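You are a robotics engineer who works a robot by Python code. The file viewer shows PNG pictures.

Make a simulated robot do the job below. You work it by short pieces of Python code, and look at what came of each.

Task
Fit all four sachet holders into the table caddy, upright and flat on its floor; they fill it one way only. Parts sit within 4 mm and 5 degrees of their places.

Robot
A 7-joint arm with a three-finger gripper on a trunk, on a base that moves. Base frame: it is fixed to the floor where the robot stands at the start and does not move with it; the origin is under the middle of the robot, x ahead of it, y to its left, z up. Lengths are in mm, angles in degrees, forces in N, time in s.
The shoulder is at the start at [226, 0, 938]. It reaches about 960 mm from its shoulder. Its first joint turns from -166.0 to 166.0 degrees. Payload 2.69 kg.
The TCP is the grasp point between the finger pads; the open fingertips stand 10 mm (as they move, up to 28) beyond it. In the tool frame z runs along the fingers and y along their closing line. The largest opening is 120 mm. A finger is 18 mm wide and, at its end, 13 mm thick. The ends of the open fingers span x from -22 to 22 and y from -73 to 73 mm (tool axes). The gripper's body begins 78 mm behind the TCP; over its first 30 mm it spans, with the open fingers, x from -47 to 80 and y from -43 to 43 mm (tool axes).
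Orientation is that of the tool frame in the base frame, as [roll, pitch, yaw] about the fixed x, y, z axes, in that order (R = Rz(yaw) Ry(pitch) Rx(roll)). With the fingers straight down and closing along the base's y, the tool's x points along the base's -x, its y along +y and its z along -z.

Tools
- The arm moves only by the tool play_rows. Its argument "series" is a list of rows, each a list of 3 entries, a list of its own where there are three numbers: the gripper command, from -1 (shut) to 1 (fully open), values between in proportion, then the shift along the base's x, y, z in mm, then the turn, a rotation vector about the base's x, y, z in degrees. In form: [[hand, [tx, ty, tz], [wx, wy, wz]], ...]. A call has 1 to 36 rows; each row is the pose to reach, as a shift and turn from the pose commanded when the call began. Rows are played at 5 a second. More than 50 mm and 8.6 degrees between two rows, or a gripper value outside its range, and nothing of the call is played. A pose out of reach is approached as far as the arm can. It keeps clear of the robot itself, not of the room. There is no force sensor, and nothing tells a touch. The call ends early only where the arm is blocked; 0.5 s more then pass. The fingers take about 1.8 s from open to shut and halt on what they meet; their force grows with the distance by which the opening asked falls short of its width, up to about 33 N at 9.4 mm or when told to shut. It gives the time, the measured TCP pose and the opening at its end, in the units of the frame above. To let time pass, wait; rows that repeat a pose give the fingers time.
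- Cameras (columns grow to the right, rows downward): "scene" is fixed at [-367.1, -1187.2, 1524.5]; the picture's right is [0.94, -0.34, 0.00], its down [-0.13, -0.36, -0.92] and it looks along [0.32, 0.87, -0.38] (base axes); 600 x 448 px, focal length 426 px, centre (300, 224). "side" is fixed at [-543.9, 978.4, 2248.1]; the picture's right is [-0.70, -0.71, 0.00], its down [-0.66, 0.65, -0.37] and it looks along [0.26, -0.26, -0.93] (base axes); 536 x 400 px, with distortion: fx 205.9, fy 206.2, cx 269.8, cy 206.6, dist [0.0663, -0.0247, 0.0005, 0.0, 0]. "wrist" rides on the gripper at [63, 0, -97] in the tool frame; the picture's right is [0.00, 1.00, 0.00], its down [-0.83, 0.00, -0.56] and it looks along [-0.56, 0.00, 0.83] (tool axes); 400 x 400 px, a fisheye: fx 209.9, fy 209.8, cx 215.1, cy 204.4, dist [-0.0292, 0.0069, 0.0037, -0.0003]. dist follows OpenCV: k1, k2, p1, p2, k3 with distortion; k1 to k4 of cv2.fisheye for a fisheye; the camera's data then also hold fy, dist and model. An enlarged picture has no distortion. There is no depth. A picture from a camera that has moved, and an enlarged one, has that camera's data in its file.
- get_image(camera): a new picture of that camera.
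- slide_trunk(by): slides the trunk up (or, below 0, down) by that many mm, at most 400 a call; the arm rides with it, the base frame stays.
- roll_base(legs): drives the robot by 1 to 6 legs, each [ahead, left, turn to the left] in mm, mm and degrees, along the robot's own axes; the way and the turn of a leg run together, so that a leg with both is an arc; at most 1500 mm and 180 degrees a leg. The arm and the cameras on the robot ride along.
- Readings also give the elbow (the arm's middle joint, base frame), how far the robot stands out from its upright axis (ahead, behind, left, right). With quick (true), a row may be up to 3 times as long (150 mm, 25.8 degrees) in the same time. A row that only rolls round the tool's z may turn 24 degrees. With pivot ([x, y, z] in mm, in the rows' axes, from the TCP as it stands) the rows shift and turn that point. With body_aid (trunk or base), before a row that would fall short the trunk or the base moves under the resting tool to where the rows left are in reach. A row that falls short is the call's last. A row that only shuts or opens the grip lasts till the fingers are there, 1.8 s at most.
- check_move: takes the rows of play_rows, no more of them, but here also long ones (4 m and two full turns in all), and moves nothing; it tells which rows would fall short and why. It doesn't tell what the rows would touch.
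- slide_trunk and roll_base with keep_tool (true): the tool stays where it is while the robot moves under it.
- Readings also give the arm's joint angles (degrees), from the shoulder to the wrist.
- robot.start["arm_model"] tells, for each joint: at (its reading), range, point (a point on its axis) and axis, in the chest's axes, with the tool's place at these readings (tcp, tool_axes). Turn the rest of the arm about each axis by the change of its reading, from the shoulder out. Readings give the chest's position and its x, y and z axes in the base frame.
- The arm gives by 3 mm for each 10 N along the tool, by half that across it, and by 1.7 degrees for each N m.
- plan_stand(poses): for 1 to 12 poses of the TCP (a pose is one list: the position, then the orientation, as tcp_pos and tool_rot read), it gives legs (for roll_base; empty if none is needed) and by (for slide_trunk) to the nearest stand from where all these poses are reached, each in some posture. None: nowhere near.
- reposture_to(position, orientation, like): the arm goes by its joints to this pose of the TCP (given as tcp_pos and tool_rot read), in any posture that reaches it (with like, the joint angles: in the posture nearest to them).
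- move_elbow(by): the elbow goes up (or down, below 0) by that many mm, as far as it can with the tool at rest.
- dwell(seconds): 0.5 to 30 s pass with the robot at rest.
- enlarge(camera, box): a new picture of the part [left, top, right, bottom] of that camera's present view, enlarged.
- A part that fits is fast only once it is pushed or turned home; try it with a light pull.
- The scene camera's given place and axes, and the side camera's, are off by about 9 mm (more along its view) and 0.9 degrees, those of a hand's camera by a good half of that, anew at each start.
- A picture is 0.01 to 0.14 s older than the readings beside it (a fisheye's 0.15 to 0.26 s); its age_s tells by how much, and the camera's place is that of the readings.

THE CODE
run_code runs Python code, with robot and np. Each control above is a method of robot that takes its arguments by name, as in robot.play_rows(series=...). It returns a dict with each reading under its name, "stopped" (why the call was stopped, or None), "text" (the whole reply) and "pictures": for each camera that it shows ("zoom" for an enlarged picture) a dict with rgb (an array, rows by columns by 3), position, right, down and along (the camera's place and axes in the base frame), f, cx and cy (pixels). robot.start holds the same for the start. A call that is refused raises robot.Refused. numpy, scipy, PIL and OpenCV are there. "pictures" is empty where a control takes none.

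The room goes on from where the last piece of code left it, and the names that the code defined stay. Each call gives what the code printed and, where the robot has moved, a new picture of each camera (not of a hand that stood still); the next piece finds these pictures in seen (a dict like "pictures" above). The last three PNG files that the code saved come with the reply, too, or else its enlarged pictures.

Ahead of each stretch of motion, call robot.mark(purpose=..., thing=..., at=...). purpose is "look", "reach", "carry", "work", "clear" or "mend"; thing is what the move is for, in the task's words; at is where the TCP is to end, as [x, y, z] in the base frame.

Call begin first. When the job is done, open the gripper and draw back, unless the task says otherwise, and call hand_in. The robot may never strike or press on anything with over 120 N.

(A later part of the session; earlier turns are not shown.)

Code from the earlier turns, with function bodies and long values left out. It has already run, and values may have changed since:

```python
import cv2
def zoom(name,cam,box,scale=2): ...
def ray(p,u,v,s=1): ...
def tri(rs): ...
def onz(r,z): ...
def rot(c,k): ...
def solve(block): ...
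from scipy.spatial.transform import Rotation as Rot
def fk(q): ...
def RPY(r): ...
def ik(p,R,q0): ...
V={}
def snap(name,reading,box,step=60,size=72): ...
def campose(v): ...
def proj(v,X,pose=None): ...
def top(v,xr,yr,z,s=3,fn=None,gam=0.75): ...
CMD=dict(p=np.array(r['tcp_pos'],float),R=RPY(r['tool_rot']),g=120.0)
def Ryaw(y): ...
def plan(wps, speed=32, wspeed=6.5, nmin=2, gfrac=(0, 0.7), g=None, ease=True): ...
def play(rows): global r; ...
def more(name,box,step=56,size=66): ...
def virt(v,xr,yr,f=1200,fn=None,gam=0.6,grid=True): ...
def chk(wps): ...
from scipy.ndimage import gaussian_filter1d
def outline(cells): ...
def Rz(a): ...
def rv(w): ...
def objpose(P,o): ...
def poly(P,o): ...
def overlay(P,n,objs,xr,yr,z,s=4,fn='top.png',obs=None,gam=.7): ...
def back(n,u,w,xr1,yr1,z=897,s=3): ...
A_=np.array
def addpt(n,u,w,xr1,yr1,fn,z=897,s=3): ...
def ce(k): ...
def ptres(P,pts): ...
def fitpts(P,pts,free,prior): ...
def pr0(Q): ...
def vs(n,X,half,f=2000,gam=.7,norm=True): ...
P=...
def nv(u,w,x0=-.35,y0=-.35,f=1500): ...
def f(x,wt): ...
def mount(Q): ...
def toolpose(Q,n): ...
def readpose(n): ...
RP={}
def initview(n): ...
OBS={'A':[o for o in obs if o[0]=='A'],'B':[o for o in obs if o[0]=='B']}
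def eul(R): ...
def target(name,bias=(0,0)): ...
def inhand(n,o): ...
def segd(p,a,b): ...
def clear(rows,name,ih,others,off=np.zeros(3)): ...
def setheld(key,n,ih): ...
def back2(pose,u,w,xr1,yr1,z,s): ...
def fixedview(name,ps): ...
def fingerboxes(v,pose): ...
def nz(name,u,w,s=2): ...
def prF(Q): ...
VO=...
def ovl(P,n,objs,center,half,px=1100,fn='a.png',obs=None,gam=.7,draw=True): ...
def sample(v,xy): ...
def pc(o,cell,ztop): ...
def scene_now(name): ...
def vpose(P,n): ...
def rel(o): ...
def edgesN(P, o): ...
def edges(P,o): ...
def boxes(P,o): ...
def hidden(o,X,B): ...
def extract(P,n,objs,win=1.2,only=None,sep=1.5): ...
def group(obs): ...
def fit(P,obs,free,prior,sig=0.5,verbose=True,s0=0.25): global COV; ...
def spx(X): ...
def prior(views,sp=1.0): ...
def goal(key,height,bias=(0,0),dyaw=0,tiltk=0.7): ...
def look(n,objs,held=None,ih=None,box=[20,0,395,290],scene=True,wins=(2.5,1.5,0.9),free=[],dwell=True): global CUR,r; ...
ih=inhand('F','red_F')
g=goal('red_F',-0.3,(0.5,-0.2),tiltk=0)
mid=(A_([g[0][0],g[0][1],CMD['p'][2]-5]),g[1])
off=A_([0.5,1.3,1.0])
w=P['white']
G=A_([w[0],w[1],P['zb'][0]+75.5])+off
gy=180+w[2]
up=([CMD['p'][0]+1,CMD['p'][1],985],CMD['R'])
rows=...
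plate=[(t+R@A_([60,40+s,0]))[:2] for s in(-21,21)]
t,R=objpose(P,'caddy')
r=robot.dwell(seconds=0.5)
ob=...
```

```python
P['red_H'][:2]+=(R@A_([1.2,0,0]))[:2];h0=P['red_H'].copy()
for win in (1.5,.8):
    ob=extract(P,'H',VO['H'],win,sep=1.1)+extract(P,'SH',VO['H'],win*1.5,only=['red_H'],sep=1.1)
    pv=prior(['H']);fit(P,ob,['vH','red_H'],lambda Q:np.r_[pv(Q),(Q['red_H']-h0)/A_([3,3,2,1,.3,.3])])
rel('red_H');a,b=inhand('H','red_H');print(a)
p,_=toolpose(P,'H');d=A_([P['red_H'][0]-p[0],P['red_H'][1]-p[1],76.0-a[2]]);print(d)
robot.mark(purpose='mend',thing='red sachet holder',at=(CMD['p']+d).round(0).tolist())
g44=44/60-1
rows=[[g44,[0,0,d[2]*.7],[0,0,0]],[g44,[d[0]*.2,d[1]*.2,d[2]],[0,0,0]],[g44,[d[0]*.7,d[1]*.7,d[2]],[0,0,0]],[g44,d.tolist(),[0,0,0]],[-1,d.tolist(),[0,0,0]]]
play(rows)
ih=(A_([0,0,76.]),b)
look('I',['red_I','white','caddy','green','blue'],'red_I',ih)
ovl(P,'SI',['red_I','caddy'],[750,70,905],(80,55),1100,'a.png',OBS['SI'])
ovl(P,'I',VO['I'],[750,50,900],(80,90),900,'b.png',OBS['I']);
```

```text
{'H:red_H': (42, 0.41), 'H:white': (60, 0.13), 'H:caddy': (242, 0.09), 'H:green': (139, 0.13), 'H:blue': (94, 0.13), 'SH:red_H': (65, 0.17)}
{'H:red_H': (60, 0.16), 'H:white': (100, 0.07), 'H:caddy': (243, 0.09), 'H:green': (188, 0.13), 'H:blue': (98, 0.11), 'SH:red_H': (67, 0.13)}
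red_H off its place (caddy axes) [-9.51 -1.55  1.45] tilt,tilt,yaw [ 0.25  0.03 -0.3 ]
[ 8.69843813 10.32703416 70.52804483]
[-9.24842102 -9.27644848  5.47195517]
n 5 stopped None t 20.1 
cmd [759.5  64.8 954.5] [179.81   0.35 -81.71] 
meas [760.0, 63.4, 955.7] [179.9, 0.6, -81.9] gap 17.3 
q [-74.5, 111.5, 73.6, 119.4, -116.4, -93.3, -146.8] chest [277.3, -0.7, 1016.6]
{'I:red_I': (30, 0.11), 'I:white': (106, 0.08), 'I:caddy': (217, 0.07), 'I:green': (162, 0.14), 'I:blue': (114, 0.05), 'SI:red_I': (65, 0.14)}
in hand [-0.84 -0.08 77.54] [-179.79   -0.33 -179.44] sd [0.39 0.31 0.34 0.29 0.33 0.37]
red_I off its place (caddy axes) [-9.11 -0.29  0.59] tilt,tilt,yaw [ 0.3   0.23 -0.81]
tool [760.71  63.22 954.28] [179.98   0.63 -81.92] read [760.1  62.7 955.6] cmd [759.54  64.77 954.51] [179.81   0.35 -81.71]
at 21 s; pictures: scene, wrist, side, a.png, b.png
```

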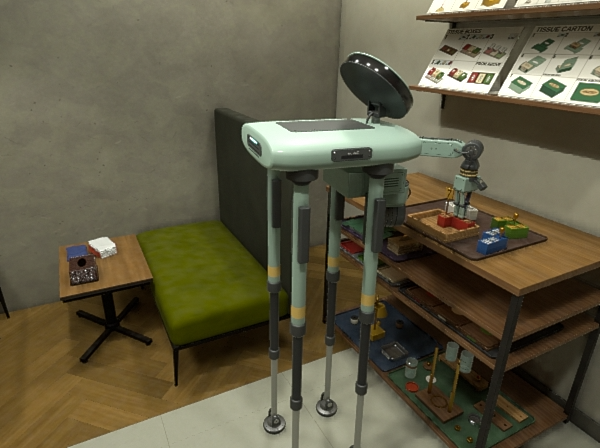

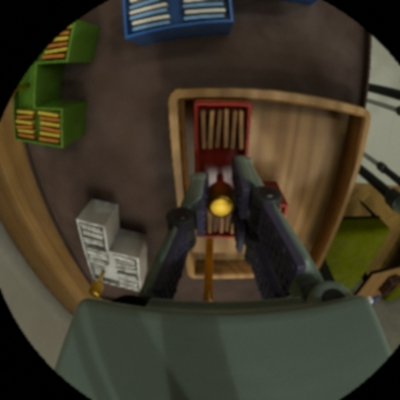

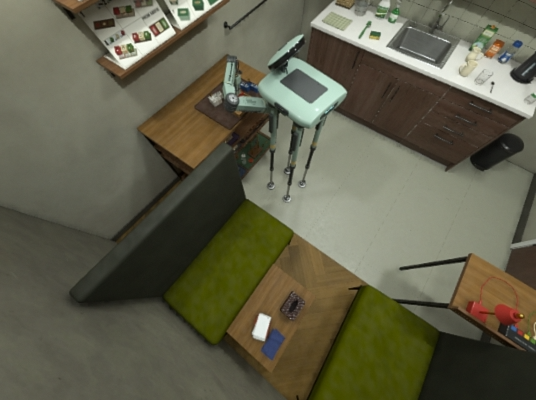

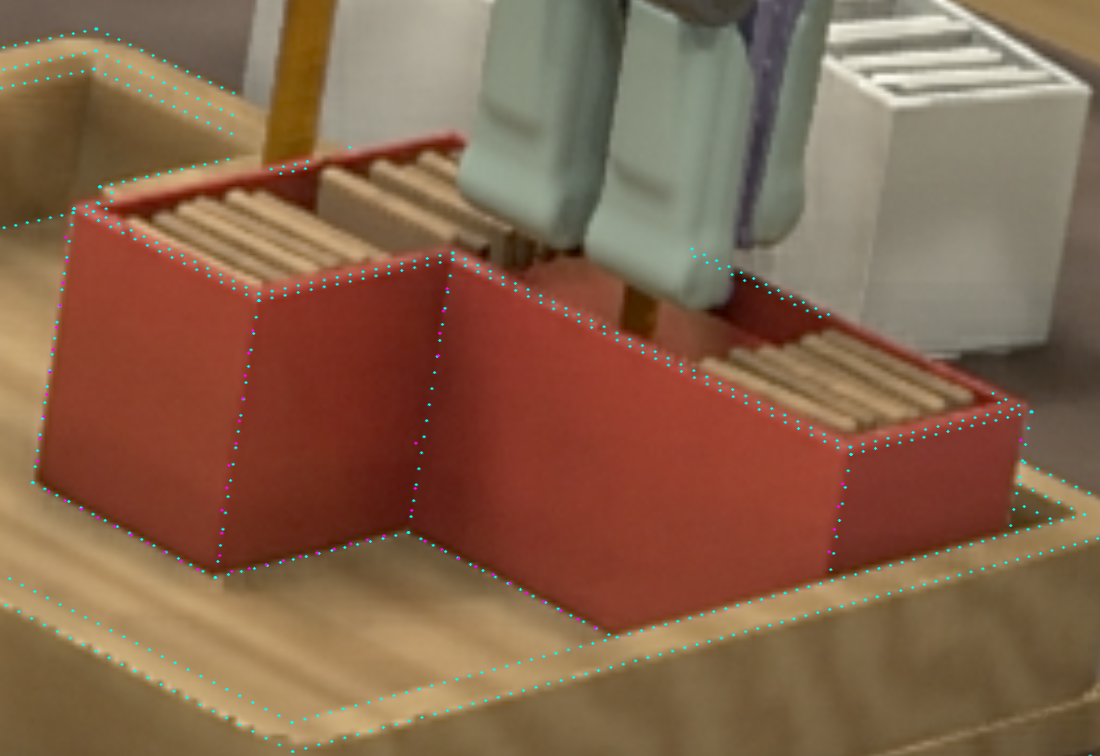

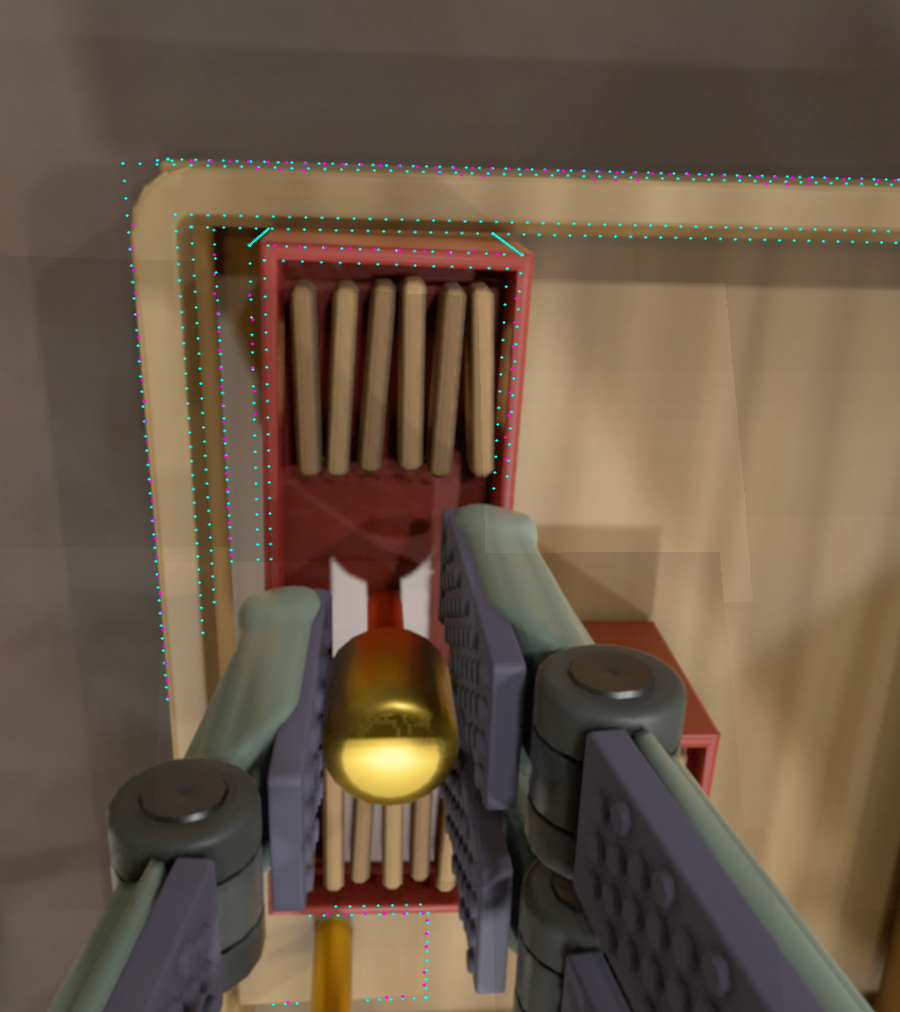

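```python
def member(name,c):
    c=c+3;R_,G_,B_=c[...,0],c[...,1],c[...,2];sg=lambda x:1/(1+np.exp(-np.clip(x,-30,30)))
    if name=='red': return sg((R_/G_-1.75)*8)
    if name=='green': return sg((G_/R_-1.03)*20)*sg((G_/B_-1.4)*10)
    if name=='blue': return sg((B_/R_-1.25)*8)
    return sg((G_/R_-0.93)*60)*sg((B_/G_-0.8)*40)*sg((1.08-B_/G_)*40)*sg((1.08-G_/R_)*60)*sg((G_-55)/5)
def extract_sil(P,n,objs,o,win=3):
    v=V[n];pose=vpose(P,n);B=fingerboxes(v,pose);cam=pose[0]
    for q in objs: B+=boxes(P,q)
    t,Ro=objpose(P,o);EN=edgesN(P,o);obs=[];name=o.split('_')[0]
    for k,(a,b) in enumerate(edges(P,o)):
        if not EN[k][5] or EN[k][4]<0: continue
        n1=Ro@EN[k][2];n2=Ro@EN[k][3];L=np.linalg.norm(b-a);u=(b-a)/L
        if ((a-cam)@n1)*((a-cam)@n2)>0: continue
        X=a+(np.arange(4,L-3.9,3)/L)[:,None]*(b-a);X=X[~hidden(cam,X,B)]
        if len(X)==0: continue
        d=X-cam;D=np.linalg.norm(d,axis=1);nn=np.cross(d,u);sn=np.linalg.norm(nn,axis=1)/D;nn/=np.linalg.norm(nn,axis=1)[:,None];sg=np.sign(nn[0]@(n1+n2));nn*=sg
        off=np.arange(-win-1,win+1.01,.1);G=X[:,None,None,:]+off[None,:,None,None]*nn[:,None,None,:]+np.linspace(-1,1,5)[None,None,:,None]*u
        im,ok=sample(v,proj(v,G,pose));m=member(name,im.mean(2));gr=-gaussian_filter1d(m,4,axis=1,order=1)*10
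        for i in np.where((ok>0).all((1,2))&(sn>.3))[0]:
            j=10+np.argmax(gr[i,10:-10]*np.exp(-.5*(off[10:-10]/win/1.5)**2))
            if m[i,j-8]>.6 and m[i,j+8]<.4:
                c3=(X[i]+off[j]*nn[i]-cam)@pose[1];obs.append((n,o,k,c3/np.linalg.norm(c3),D[i],(0.,0)))
    return obs
def refine(n,key,scene=True,sp=(3,3,3,1.5,.7,.7),side=False):
    objs=VO[n];h0=P[key].copy();pv=prior([n]);sp=A_(sp)[:len(h0)];views=[n]+(['S'+n] if scene else [])+(['T'+n] if side else [])
    for win in (4,2):
        ob=sum([extract_sil(P,m,objs,key,win) for m in views],[]);fit(P,ob,[key],lambda Q:(Q[key]-h0)/sp,s0=win/4,verbose=win==2)
    for win in (.8,.6):
        OBS[n]=extract(P,n,objs,win,sep=1.1);ob=list(OBS[n])
        for m in views[1:]: OBS[m]=extract(P,m,objs,win*1.5,only=[key],sep=1.1);ob+=OBS[m]
        fit(P,ob,['v'+n,key],lambda Q:np.r_[pv(Q),(Q[key]-h0)/sp],verbose=win<.7)
    a,b=inhand(n,key);print('in hand',a.round(2),eul(b),'sd',COV[key]);rel(key)
refine('I','red_I')
ovl(P,'SI',['red_I','caddy'],[750,70,905],(80,55),1000,'a.png',OBS['SI'])
ovl(P,'I',VO['I'],[750,50,900],(70,90),800,'b.png',OBS['I']);
```

```text
{'I:red_I': (34, 0.07), 'SI:red_I': (64, 0.13)}
{'I:red_I': (37, 0.04), 'I:white': (106, 0.08), 'I:caddy': (247, 0.06), 'I:green': (163, 0.14), 'I:blue': (114, 0.06), 'SI:red_I': (64, 0.14)}
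in hand [-0.2   0.54 77.  ] [ 179.88   -0.58 -178.69] sd [0.34 0.27 0.29 0.25 0.3  0.36]
red_I off its place (caddy axes) [-9.72 -0.97  1.1 ] tilt,tilt,yaw [ 0.06 -0.08 -1.56]
at 21 s; pictures: a.png, b.png
```

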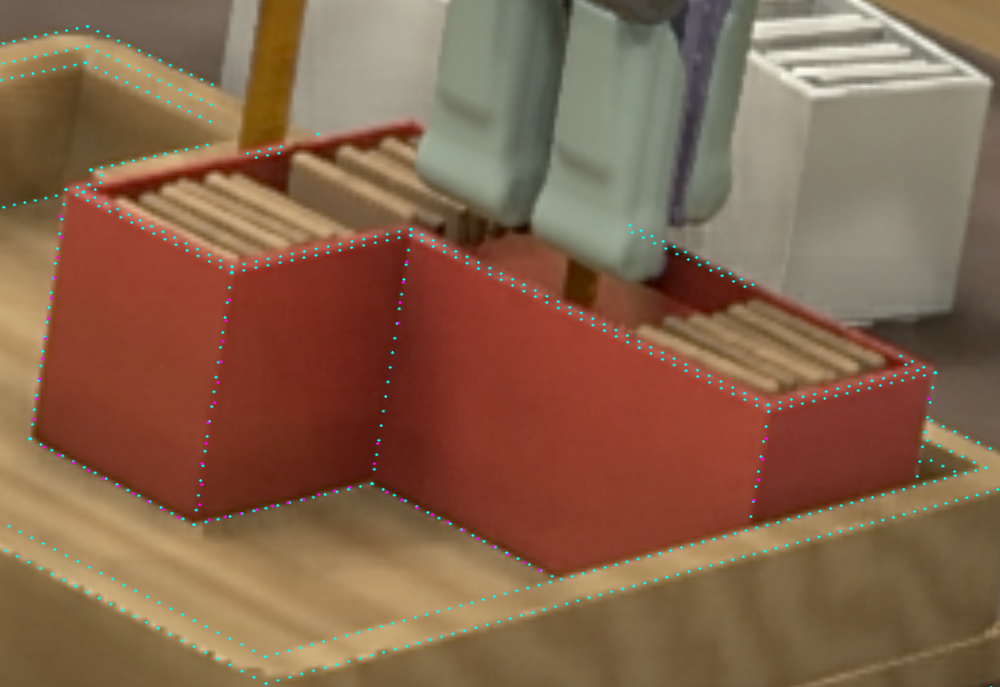

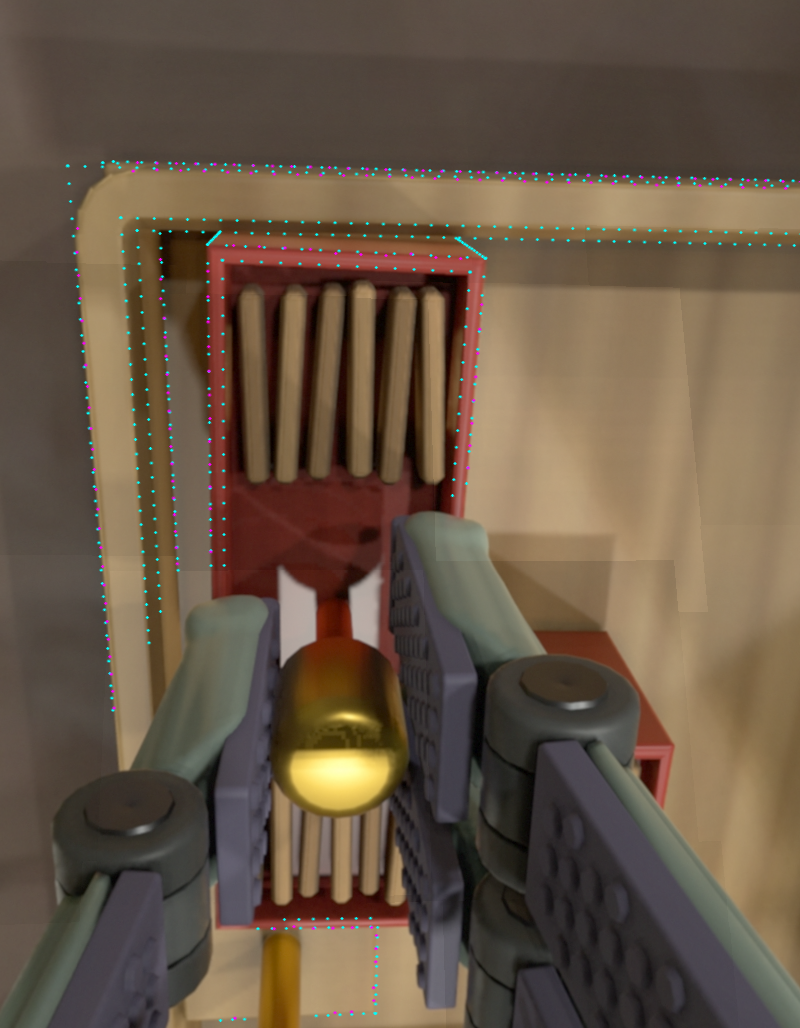

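```python
CUR='I';ih=inhand('I','red_I')
g=goal('red_I',1.1,(0.55,-0.3),tiltk=0);d=g[0]-CMD['p'];print(d)
robot.mark(purpose='mend',thing='red sachet holder',at=g[0].round(0).tolist())
wv=np.degrees(Rot.from_matrix(g[1]@CMD['R'].T).as_rotvec())
rows=[[-1,[d[0]*a,d[1]*b,z],(wv*b).tolist()] for a,b,z in [(0.05,.3,1.4),(.35,.8,1.6),(.7,1,1.6),(.95,1,1.2),(1,1,-0.1)]]
play(rows)
look('J',['red_J','white','caddy','green','blue'],'red_J',ih)
refine('J','red_J')
ovl(P,'J',VO['J'],[750,50,900],(70,90),800,'b.png',OBS['J']);
```

```text
[1.00917018e+01 2.16903001e+00 3.72128251e-03]
n 5 stopped None t 21.8 
cmd [769.6  66.9 954.4] [179.81   0.35 -80.15] 
meas [769.3, 65.1, 956.4] [180.0, 0.6, -80.3] gap 17.3 
q [-73.5, 111.6, 74.5, 117.7, -115.9, -93.3, -147.4] chest [277.2, -0.6, 1016.7]
{'J:red_J': (37, 0.03), 'J:white': (106, 0.07), 'J:caddy': (187, 0.06), 'J:green': (189, 0.11), 'J:blue': (122, 0.07), 'SJ:red_J': (72, 0.14)}
in hand [-0.21  0.55 76.93] [ 179.78   -0.53 -178.74] sd [0.33 0.26 0.28 0.24 0.3  0.35]
red_J off its place (caddy axes) [ 0.06 -0.59  1.16] tilt,tilt,yaw [ 0.06 -0.19 -0.08]
tool [770.37  65.05 954.25] [179.98   0.59 -80.49] read [769.2  65.1 955.7] cmd [769.63  66.94 954.41] [179.81   0.35 -80.15]
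{'J:red_J': (25, 0.05), 'SJ:red_J': (66, 0.11)}
{'J:red_J': (37, 0.04), 'J:white': (99, 0.05), 'J:caddy': (225, 0.06), 'J:green': (192, 0.11), 'J:blue': (122, 0.08), 'SJ:red_J': (70, 0.15)}
in hand [-0.31  0.48 76.96] [ 179.76   -0.67 -178.68] sd [0.34 0.26 0.3  0.25 0.3  0.35]
red_J off its place (caddy axes) [ 0.14 -0.51  1.14] tilt,tilt,yaw [-0.06 -0.21 -0.14]
at 22 s; pictures: scene, wrist, side, b.png
```

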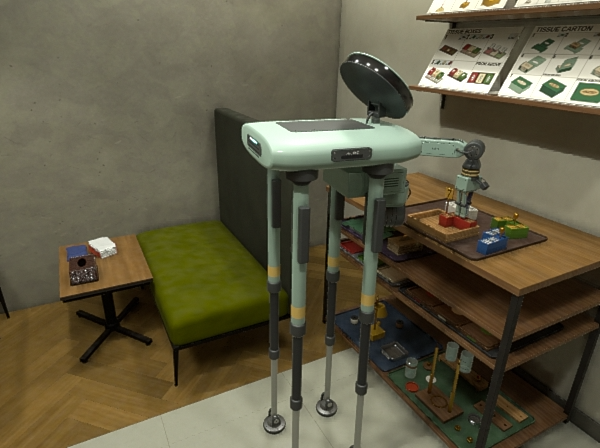

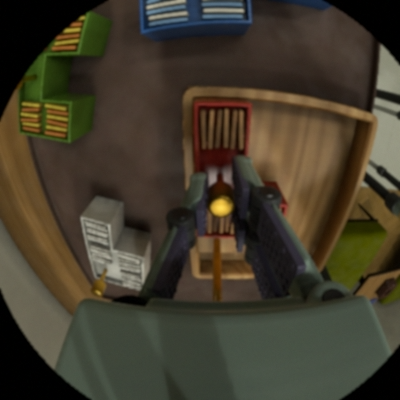

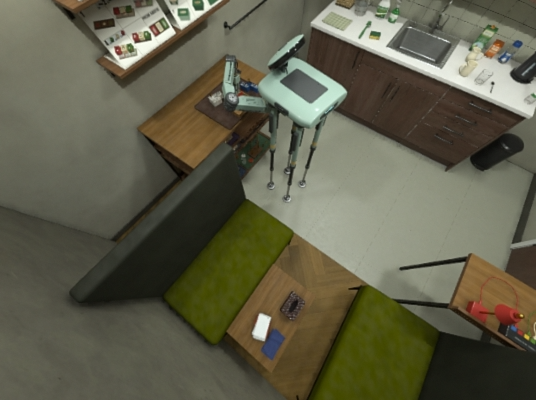

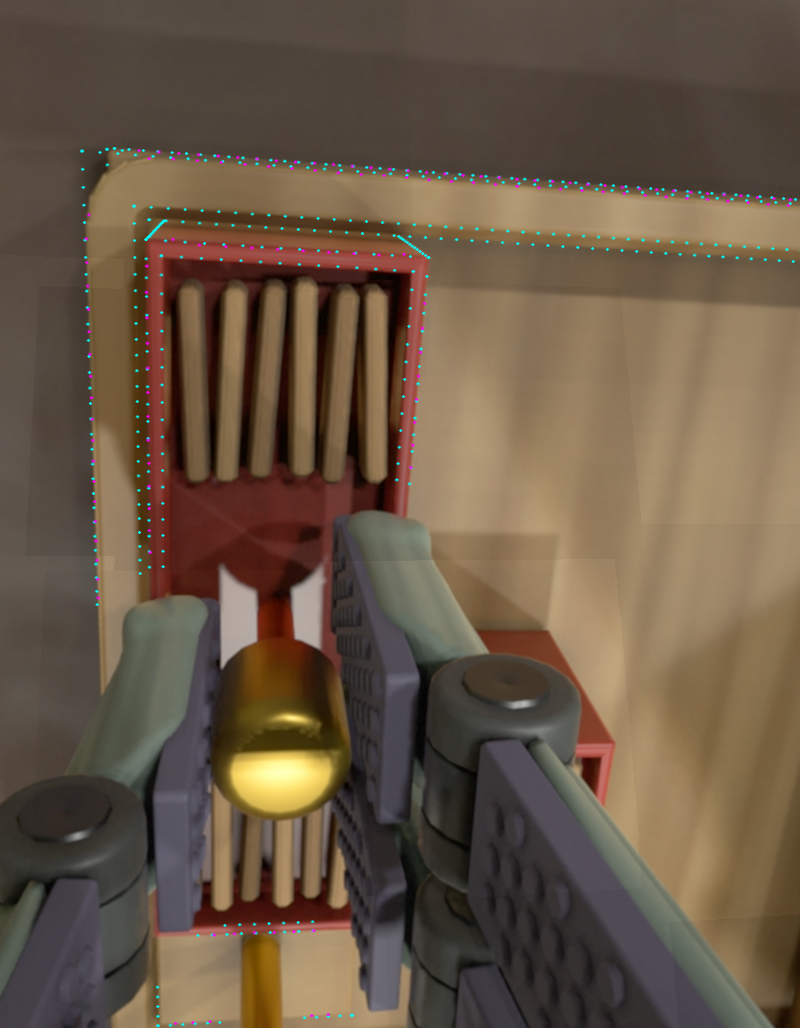

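```python
robot.mark(purpose='clear',thing='red sachet holder',at=[771,67,1000])
play([[42/60-1,[0,0,0],[0,0,0]]])
def still(n,prev,key,objs):
    global r,CUR
    snap(n,r,[20,0,395,290],step=58,size=68);P['v'+n]=P['v'+prev]+np.r_[V[prev]['pos']-V[n]['pos'],0,0,0];CUR=n;VO[n]=objs;scene_now('S'+n);VO['S'+n]=objs
    for win in (1.5,.8):
        ob=extract(P,n,objs,win,only=[o for o in objs if o!=key],sep=1.1);fit(P,ob,['v'+n],prior([n]),verbose=False)
    refine(n,key)
P['red']=P['red_J'].copy()
still('K','J','red',['red','white','caddy','green','blue'])
ovl(P,'K',VO['K'],[750,50,900],(70,90),800,'b.png',OBS['K']);
```

```text
n 1 stopped None t 23.3 
cmd [769.6  66.9 954.4] [179.81   0.35 -80.15] 
meas [769.3, 65.1, 954.1] [180.0, 0.6, -79.9] gap 42.1 
q [-73.5, 111.6, 74.7, 117.7, -115.9, -93.2, -147.9] chest [277.3, -0.7, 1016.6]
{'K:red': (70, 0.07), 'SK:red': (70, 0.16)}
{'K:red': (62, 0.06), 'K:white': (98, 0.04), 'K:caddy': (243, 0.06), 'K:green': (194, 0.12), 'K:blue': (124, 0.08), 'SK:red': (69, 0.17)}
in hand [-0.26  0.54 75.82] [ 179.74   -0.57 -178.54] sd [0.24 0.22 0.13 0.22 0.28 0.32]
red off its place (caddy axes) [ 0.07 -0.6   1.2 ] tilt,tilt,yaw [ 0.04 -0.23  0.23]
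at 23 s; pictures: scene, wrist, side, b.png
```

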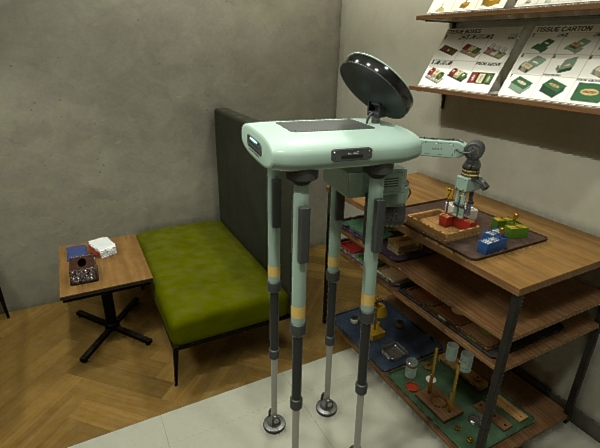

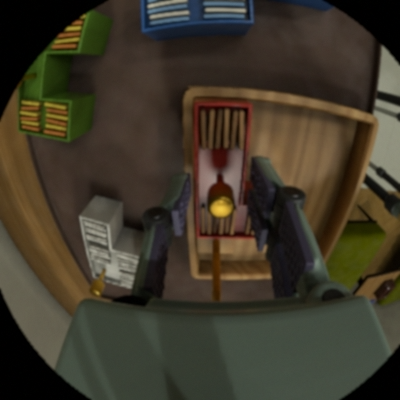

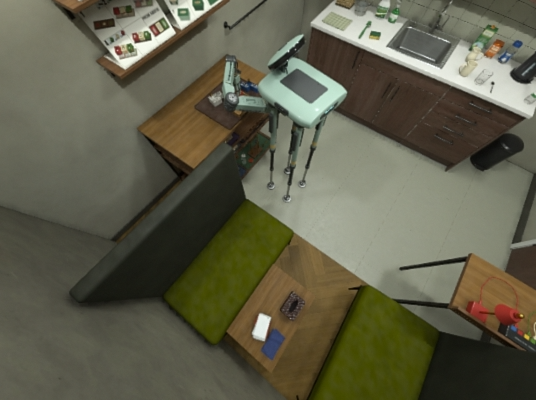

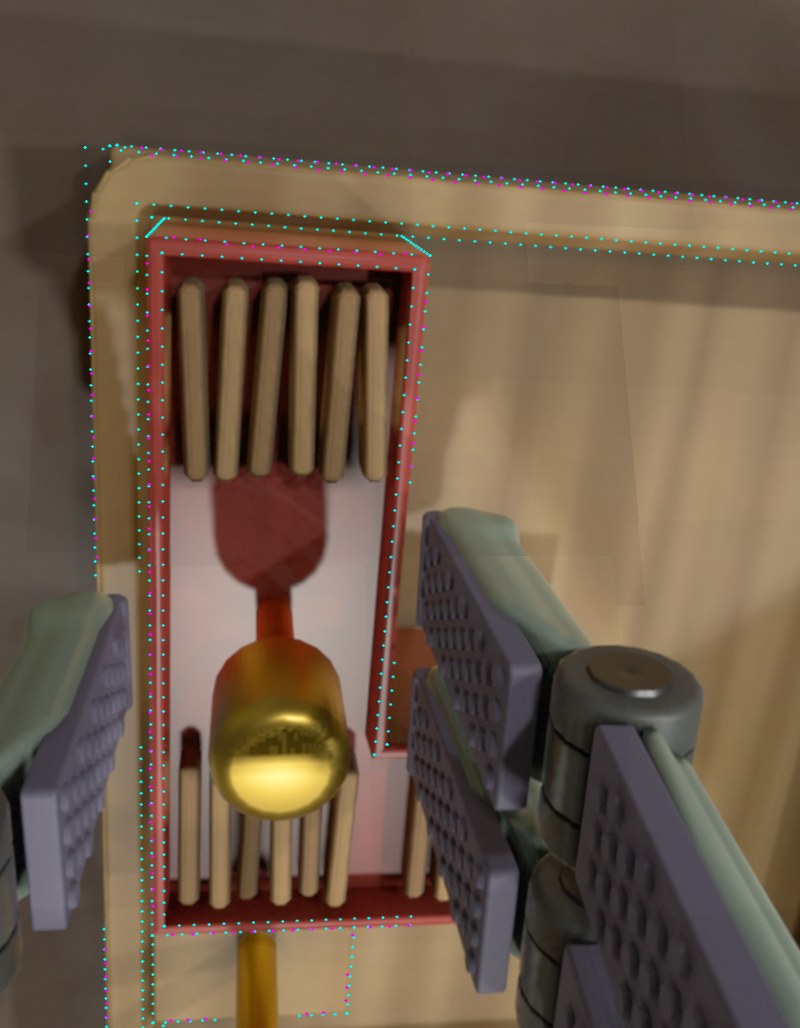

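```python
off=A_([0.3,1.6,0.6])
w=P['white'];G=A_([w[0],w[1],P['zb'][0]+77.5])+off;gy=180+w[2]
up=([CMD['p'][0]+1,CMD['p'][1],990],CMD['R'])
rows=plan([up,([800,76,1004],268),([865,150,1005],222),([G[0]-3,G[1]-8,997],gy+4),([G[0],G[1],974],gy),(G,gy)],speed=34,wspeed=7.5,g=42)
robot.mark(purpose='reach',thing='white sachet holder',at=G.round(0).tolist())
play(rows)
look('L',['white','red','caddy','green','blue'],box=[0,0,395,290])
a,b=inhand('L','white');print(a.round(2),eul(b))
ovl(P,'L',VO['L'],[860,190,900],(130,110),1000,'b.png',OBS['L']);
```

```text
n 21 stopped None t 28.0 
cmd [901.9 238.9 943.8] [-180.     -0.    174.94] 
meas [901.1, 237.9, 944.5] [-179.9, -0.2, 175.3] gap 42.1 
q [-65.6, 101.7, 79.7, 79.9, -100.0, -102.1, -11.8] chest [278.8, -0.5, 1018.3]
{'L:white': (115, 0.08), 'L:red': (41, 0.21), 'L:caddy': (177, 0.08), 'L:green': (190, 0.12), 'L:blue': (53, 0.13)}
tool [902.43 236.28 942.35] [-1.7998e+02 -1.0000e-01  1.7482e+02] read [901.1 237.5 944.3] cmd [901.9  238.89 943.78] [-180.     -0.    174.94]
[ 0.77  0.97 76.67] [-1.7998e+02  1.0000e-01  1.7988e+02]
at 28 s; pictures: scene, wrist, side, b.png
```

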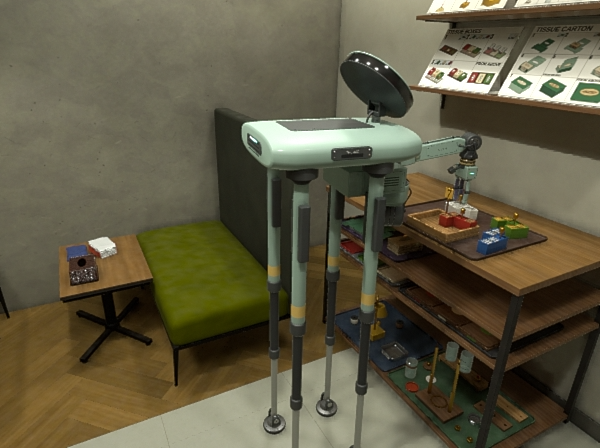

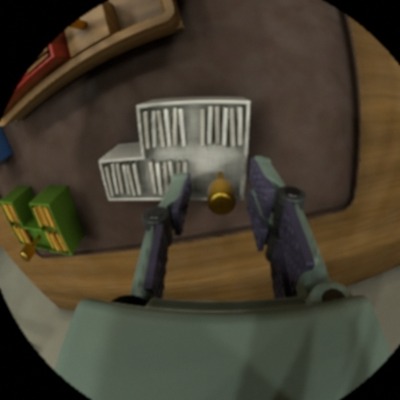

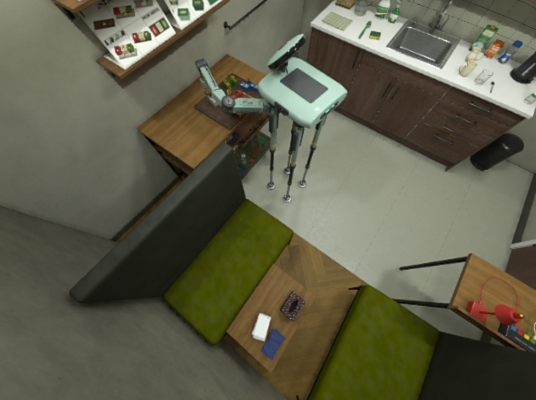

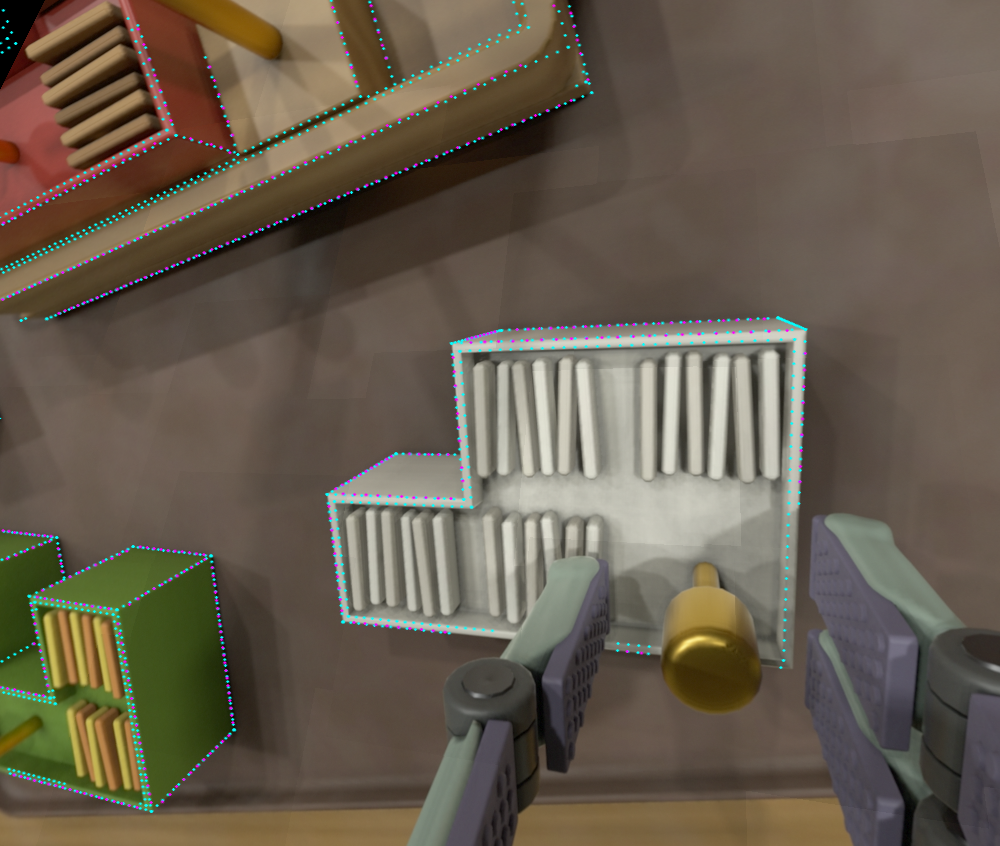

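```python
play([[-1,[0,0,0],[0,0,0]]])
P['white_M']=P['white'].copy()
def refine(n,key,scene=True,sp=(3,3,3,1.5,.7,.7),side=False):
    objs=VO[n];h0=P[key].copy();pv=prior([n]);sp=A_(sp)[:len(h0)];views=[n]+(['S'+n] if scene else [])+(['T'+n] if side else [])
    for win in (4,2):
        ob=sum([extract_sil(P,m,objs,key,win) for m in views],[]);fit(P,ob,[key],lambda Q:(Q[key]-h0)/sp,s0=win/4,verbose=win==2)
    for win in (.8,.6):
        OBS[n]=extract(P,n,objs,win,sep=1.1);ob=list(OBS[n])
        for m in views[1:]: OBS[m]=extract(P,m,objs,win*1.5,only=[key],sep=1.1);ob+=OBS[m]
        fit(P,ob,['v'+n,key],lambda Q:np.r_[pv(Q),(Q[key]-h0)/sp],verbose=win<.7)
    a,b=inhand(n,key);print('in hand',a.round(2),eul(b),'sd',COV[key]);rel(key)
def still(n,prev,key,objs,scene=True,box=[0,0,395,290]):
    global r,CUR
    snap(n,r,box,step=58,size=68);P['v'+n]=P['v'+prev]+np.r_[V[prev]['pos']-V[n]['pos'],0,0,0];CUR=n;VO[n]=objs
    if scene: scene_now('S'+n);VO['S'+n]=objs
    for win in (2,.8):
        ob=extract(P,n,objs,win,only=[o for o in objs if o!=key],sep=1.1);fit(P,ob,['v'+n],prior([n]),verbose=False)
    refine(n,key,scene)
still('M','L','white_M',['white_M','red','caddy','green','blue'],scene=False)
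ih=inhand('M','white_M')
def polyw(o):
    t,R=objpose(P,o);p=poly(P,o);return (np.c_[p,np.zeros(len(p))]@R.T+t)[:,:2]
from matplotlib.path import Path
def pd(Xa,Xb):
    d=min(min(segd(q,Xb[k-1],Xb[k]) for q in Xa for k in range(len(Xb))),min(segd(q,Xa[k-1],Xa[k]) for q in Xb for k in range(len(Xa))))
    return -d if Path(Xa).contains_points(Xb).any() or Path(Xb).contains_points(Xa).any() else d
```

```text
n 1 stopped None t 29.4 
cmd [901.9 238.9 943.8] [-180.     -0.    174.94] 
meas [901.1, 237.6, 944.4] [180.0, -0.1, 174.7] gap 16.9 
q [-65.6, 101.7, 79.6, 80.0, -100.0, -102.1, -11.3] chest [278.8, -0.5, 1018.3]
{'M:white_M': (71, 0.05)}
{'M:white_M': (119, 0.03), 'M:red': (43, 0.19), 'M:caddy': (181, 0.09), 'M:green': (189, 0.11), 'M:blue': (50, 0.12)}
in hand [ 0.57  0.8  76.99] [1.7999e+02 1.2000e-01 1.7986e+02] sd [0.14 0.12 0.08]
white_M off its place (caddy axes) [235.62  29.94 -10.48] tilt,tilt,yaw [   0.      0.   -103.53]
Traceback (most recent call last):
  File "code43", line 24, in <module>
    from matplotlib.path import Path
ModuleNotFoundError: No module named 'matplotlib'
at 29 s; pictures: scene, wrist, side, 513_zoom.png, 514_zoom.png, 515_zoom.png
```

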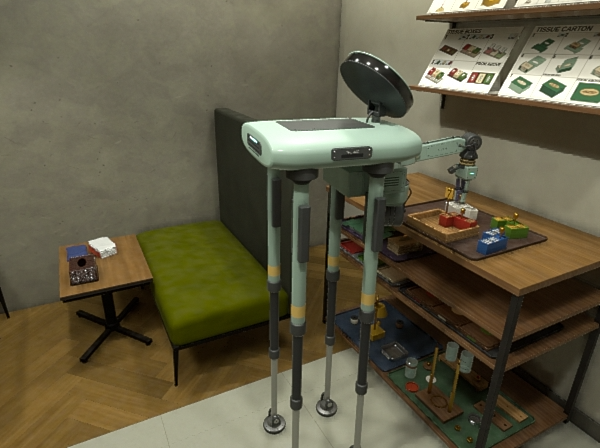

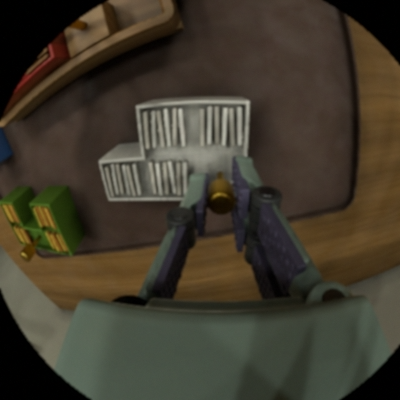

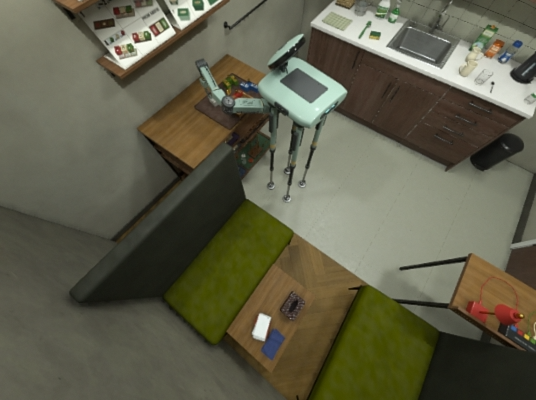

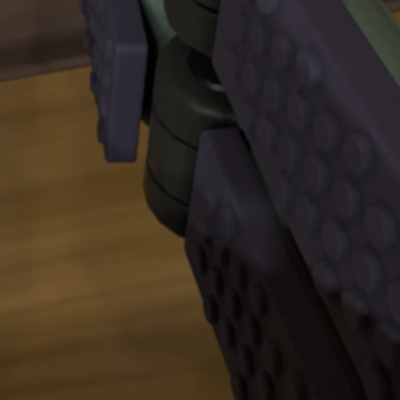

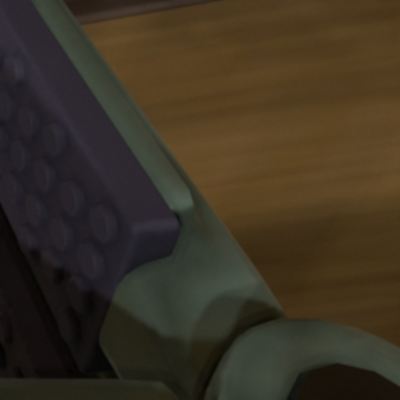

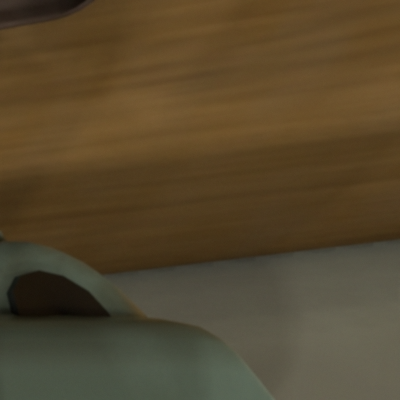

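```python
def inside(A,B): return any(cv2.pointPolygonTest(A.astype(np.float32),(float(q[0]),float(q[1])),False)>0 for q in B)
def pd(Xa,Xb):
    d=min(min(segd(q,Xb[k-1],Xb[k]) for q in Xa for k in range(len(Xb))),min(segd(q,Xa[k-1],Xa[k]) for q in Xb for k in range(len(Xa))))
    return -d if inside(Xa,Xb) or inside(Xb,Xa) else d
def clear(rows,name,ih,others):
    t,R=objpose(P,'caddy');post=(t+R@A_([60,40,0]))[:2];pl=np.c_[poly(P,name),np.zeros(len(poly(P,name)))]
    plate=[(t+R@A_([60,40+s,0]))[:2] for s in(-22,22)];p0,R0=toolpose(P,CUR)
    for row in rows:
        p=p0+row[1];Rt=rv(row[2])@R0;X=(pl@ih[1].T+ih[0])@Rt.T+p
        dd=lambda q:min(segd(q,X[k-1,:2],X[k,:2]) for k in range(len(X)))*(-1 if inside(X[:,:2],[q]) else 1)
        print(p.round(0),'yaw',round(eul(Rt)[2]%360),'bot',X[:,2].min().round(0),'post',round(dd(post)),'tcp-plate',round(segd(p[:2],*plate)),{o:(round(pd(X[:,:2],polyw(o))),round(dd(P[o][:2]))) for o in others})
H=goal('white_M',30,(-0.7,2.5),tiltk=1);print(H[0],eul(H[1]));hy=eul(H[1])[2]%360;hp=H[0]
rows=plan([([902,240,972],175),([880,256,992],186),([800,276,994],222),([715,256,994],260),([hp[0]-4,hp[1]+32,993],hy-1),([hp[0]-1.5,hp[1]+7,989],hy),H],speed=32,wspeed=7.2)
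clear(rows,'white',ih,['red','green']);print(robot.check_move(series=rows)['text'])
o,R=vpose(P,'S')
t,Rc=objpose(P,'caddy');nrm=Rc[:,0];p0=t+Rc@A_([58.5,40,0])
for uv in [(600,254),(690,290),(616,147),(706,178)]:
    d=R@nz('sa',*uv);X=o+d*((p0-o)@nrm)/(d@nrm);print((Rc.T@(X-t)).round(1),X[2].round(1))
```

```text
[672.12018776 179.2176491  984.26334306] [-180.     -0.    -81.53]
[903. 237. 958.] yaw 175 bot 881.0 post 88 tcp-plate 163 {'red': (81, 128), 'green': (85, 158)}
[903. 238. 972.] yaw 175 bot 895.0 post 89 tcp-plate 164 {'red': (81, 129), 'green': (86, 159)}
[896. 243. 983.] yaw 178 bot 906.0 post 87 tcp-plate 161 {'red': (81, 131), 'green': (92, 166)}
[884. 252. 990.] yaw 184 bot 913.0 post 83 tcp-plate 154 {'red': (79, 133), 'green': (103, 177)}
[872. 257. 991.] yaw 190 bot 914.0 post 78 tcp-plate 147 {'red': (75, 134), 'green': (110, 185)}
[858. 262. 992.] yaw 196 bot 915.0 post 74 tcp-plate 140 {'red': (72, 132), 'green': (117, 195)}
[844. 267. 992.] yaw 202 bot 915.0 post 69 tcp-plate 134 {'red': (70, 131), 'green': (124, 205)}
[829. 270. 993.] yaw 209 bot 916.0 post 65 tcp-plate 127 {'red': (68, 129), 'green': (132, 214)}
[813. 273. 993.] yaw 216 bot 916.0 post 61 tcp-plate 121 {'red': (66, 128), 'green': (140, 222)}
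[798. 273. 993.] yaw 223 bot 916.0 post 57 tcp-plate 114 {'red': (64, 126), 'green': (148, 230)}
[782. 272. 993.] yaw 230 bot 916.0 post 53 tcp-plate 108 {'red': (62, 125), 'green': (156, 238)}
[767. 270. 993.] yaw 237 bot 916.0 post 49 tcp-plate 103 {'red': (61, 123), 'green': (163, 246)}
[752. 266. 993.] yaw 244 bot 916.0 post 46 tcp-plate 99 {'red': (59, 121), 'green': (171, 254)}
[737. 261. 993.] yaw 251 bot 916.0 post 42 tcp-plate 96 {'red': (59, 120), 'green': (180, 263)}
[722. 256. 993.] yaw 257 bot 916.0 post 40 tcp-plate 94 {'red': (59, 119), 'green': (188, 272)}
[705. 249. 993.] yaw 264 bot 916.0 post 37 tcp-plate 95 {'red': (58, 117), 'green': (198, 281)}
[686. 236. 993.] yaw 270 bot 916.0 post 33 tcp-plate 97 {'red': (54, 113), 'green': (206, 287)}
[672. 220. 992.] yaw 275 bot 915.0 post 30 tcp-plate 98 {'red': (45, 106), 'green': (207, 287)}
[669. 205. 992.] yaw 277 bot 915.0 post 25 tcp-plate 94 {'red': (32, 94), 'green': (201, 281)}
[671. 188. 989.] yaw 278 bot 912.0 post 22 tcp-plate 87 {'red': (16, 78), 'green': (190, 269)}
[673. 177. 983.] yaw 278 bot 906.0 post 21 tcp-plate 83 {'red': (5, 67), 'green': (181, 261)}
every row is in reach
[ 58.5  59.6 101.2] 977.4
[ 58.5  18.9 101.1] 977.3
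[ 58.5  59.9 139.4] 1015.6
[ 58.5  19.9 140.2] 1016.4
at 29 s; pictures: scene, wrist, side
```

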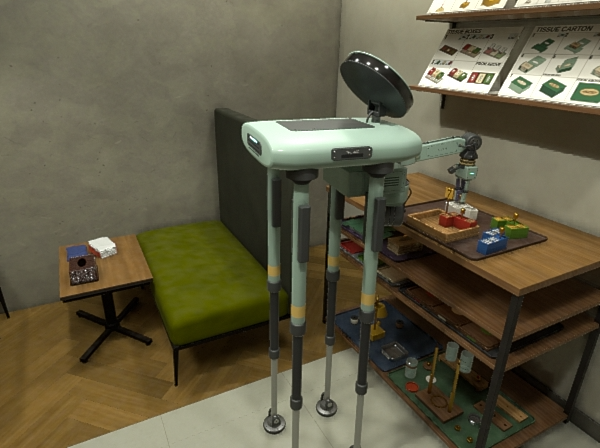

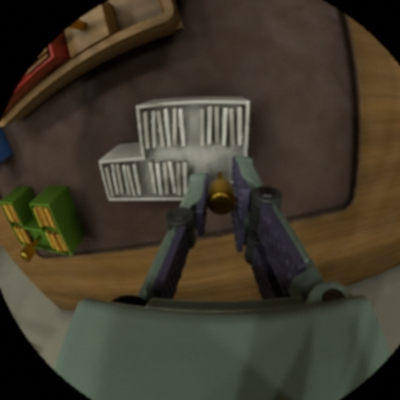

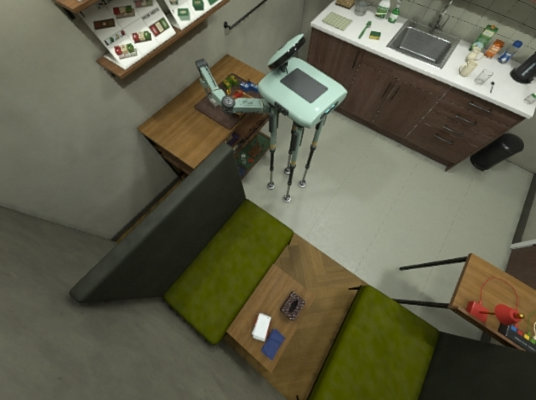

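```python
H=goal('white_M',32,(-0.5,2.0),tiltk=1);hy=eul(H[1])[2]%360;hp=H[0]
rows=plan([([902,240,972],175),([880,256,992],186),([800,276,994],222),([715,256,994],260),([hp[0]-4,hp[1]+32,993],hy-1),([hp[0]-1.5,hp[1]+7,990],hy),H],speed=32,wspeed=7.2)
robot.mark(purpose='carry',thing='white sachet holder',at=(hp-[0,2,31]).round(0).tolist())
play(rows)
def look2(n,objs,held,ih,box=[0,0,395,290],scene=True,side=False,dwell=True):
    global r,CUR
    if dwell: r=robot.dwell(seconds=0.5)
    snap(n,r,box,step=58,size=68);initview(n);CUR=n;VO[n]=objs
    for win in (2.5,1.5,.9):
        setheld(held,n,ih);ob=extract(P,n,objs,win,only=[o for o in objs if o!=held],sep=1.1);fit(P,ob,['v'+n],prior([n]),verbose=False)
    setheld(held,n,ih)
    if scene: scene_now('S'+n);VO['S'+n]=objs
    if side: fixedview('T'+n,[robot.enlarge(camera='side',box=[196,68,268,122])['pictures']['zoom']]);VO['T'+n]=objs
    refine(n,held,scene,sp=(3,3,3,1.5,1.5,1.5),side=side)
    print('tool',toolpose(P,n)[0].round(2),eul(toolpose(P,n)[1]),'read',RP[n][0].round(1),'cmd',CMD['p'].round(2),eul(CMD['R']))
look2('N',['white_N','red','caddy','green','blue'],'white_N',ih)
ovl(P,'SN',VO['N'],[710,140,915],(110,70),1100,'a.png',OBS['SN'])
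ovl(P,'N',VO['N'],[710,130,915],(115,95),1100,'b.png',OBS['N']);
```

```text
n 21 stopped None t 34.0 
cmd [672.4 178.8 986.3] [-180.     -0.    -81.53] 
meas [673.3, 176.6, 986.3] [179.7, 0.1, -81.6] gap 16.9 
q [-100.0, 110.7, 65.2, 123.9, -121.2, -97.7, -129.0] chest [279.4, -0.9, 1016.0]
{'N:white_N': (82, 0.36), 'SN:white_N': (10, 0.78)}
{'N:white_N': (69, 0.23), 'N:red': (87, 0.08), 'N:caddy': (166, 0.05), 'N:green': (38, 0.12), 'SN:white_N': (22, 0.33)}
in hand [-2.89  1.34 76.08] [-178.82    3.28 -179.58] sd [0.29 0.22 0.17 0.35 0.29 0.35]
white_N off its place (caddy axes) [-1.17  6.56 32.87] tilt,tilt,yaw [ 3.24  1.35 -0.28]
tool [672.93 177.26 985.1 ] [ 1.7982e+02 -3.0000e-02 -8.1590e+01] read [673.1 176.9 986.5] cmd [672.39 178.75 986.26] [-180.     -0.    -81.53]
at 35 s; pictures: scene, wrist, side, a.png, b.png
```

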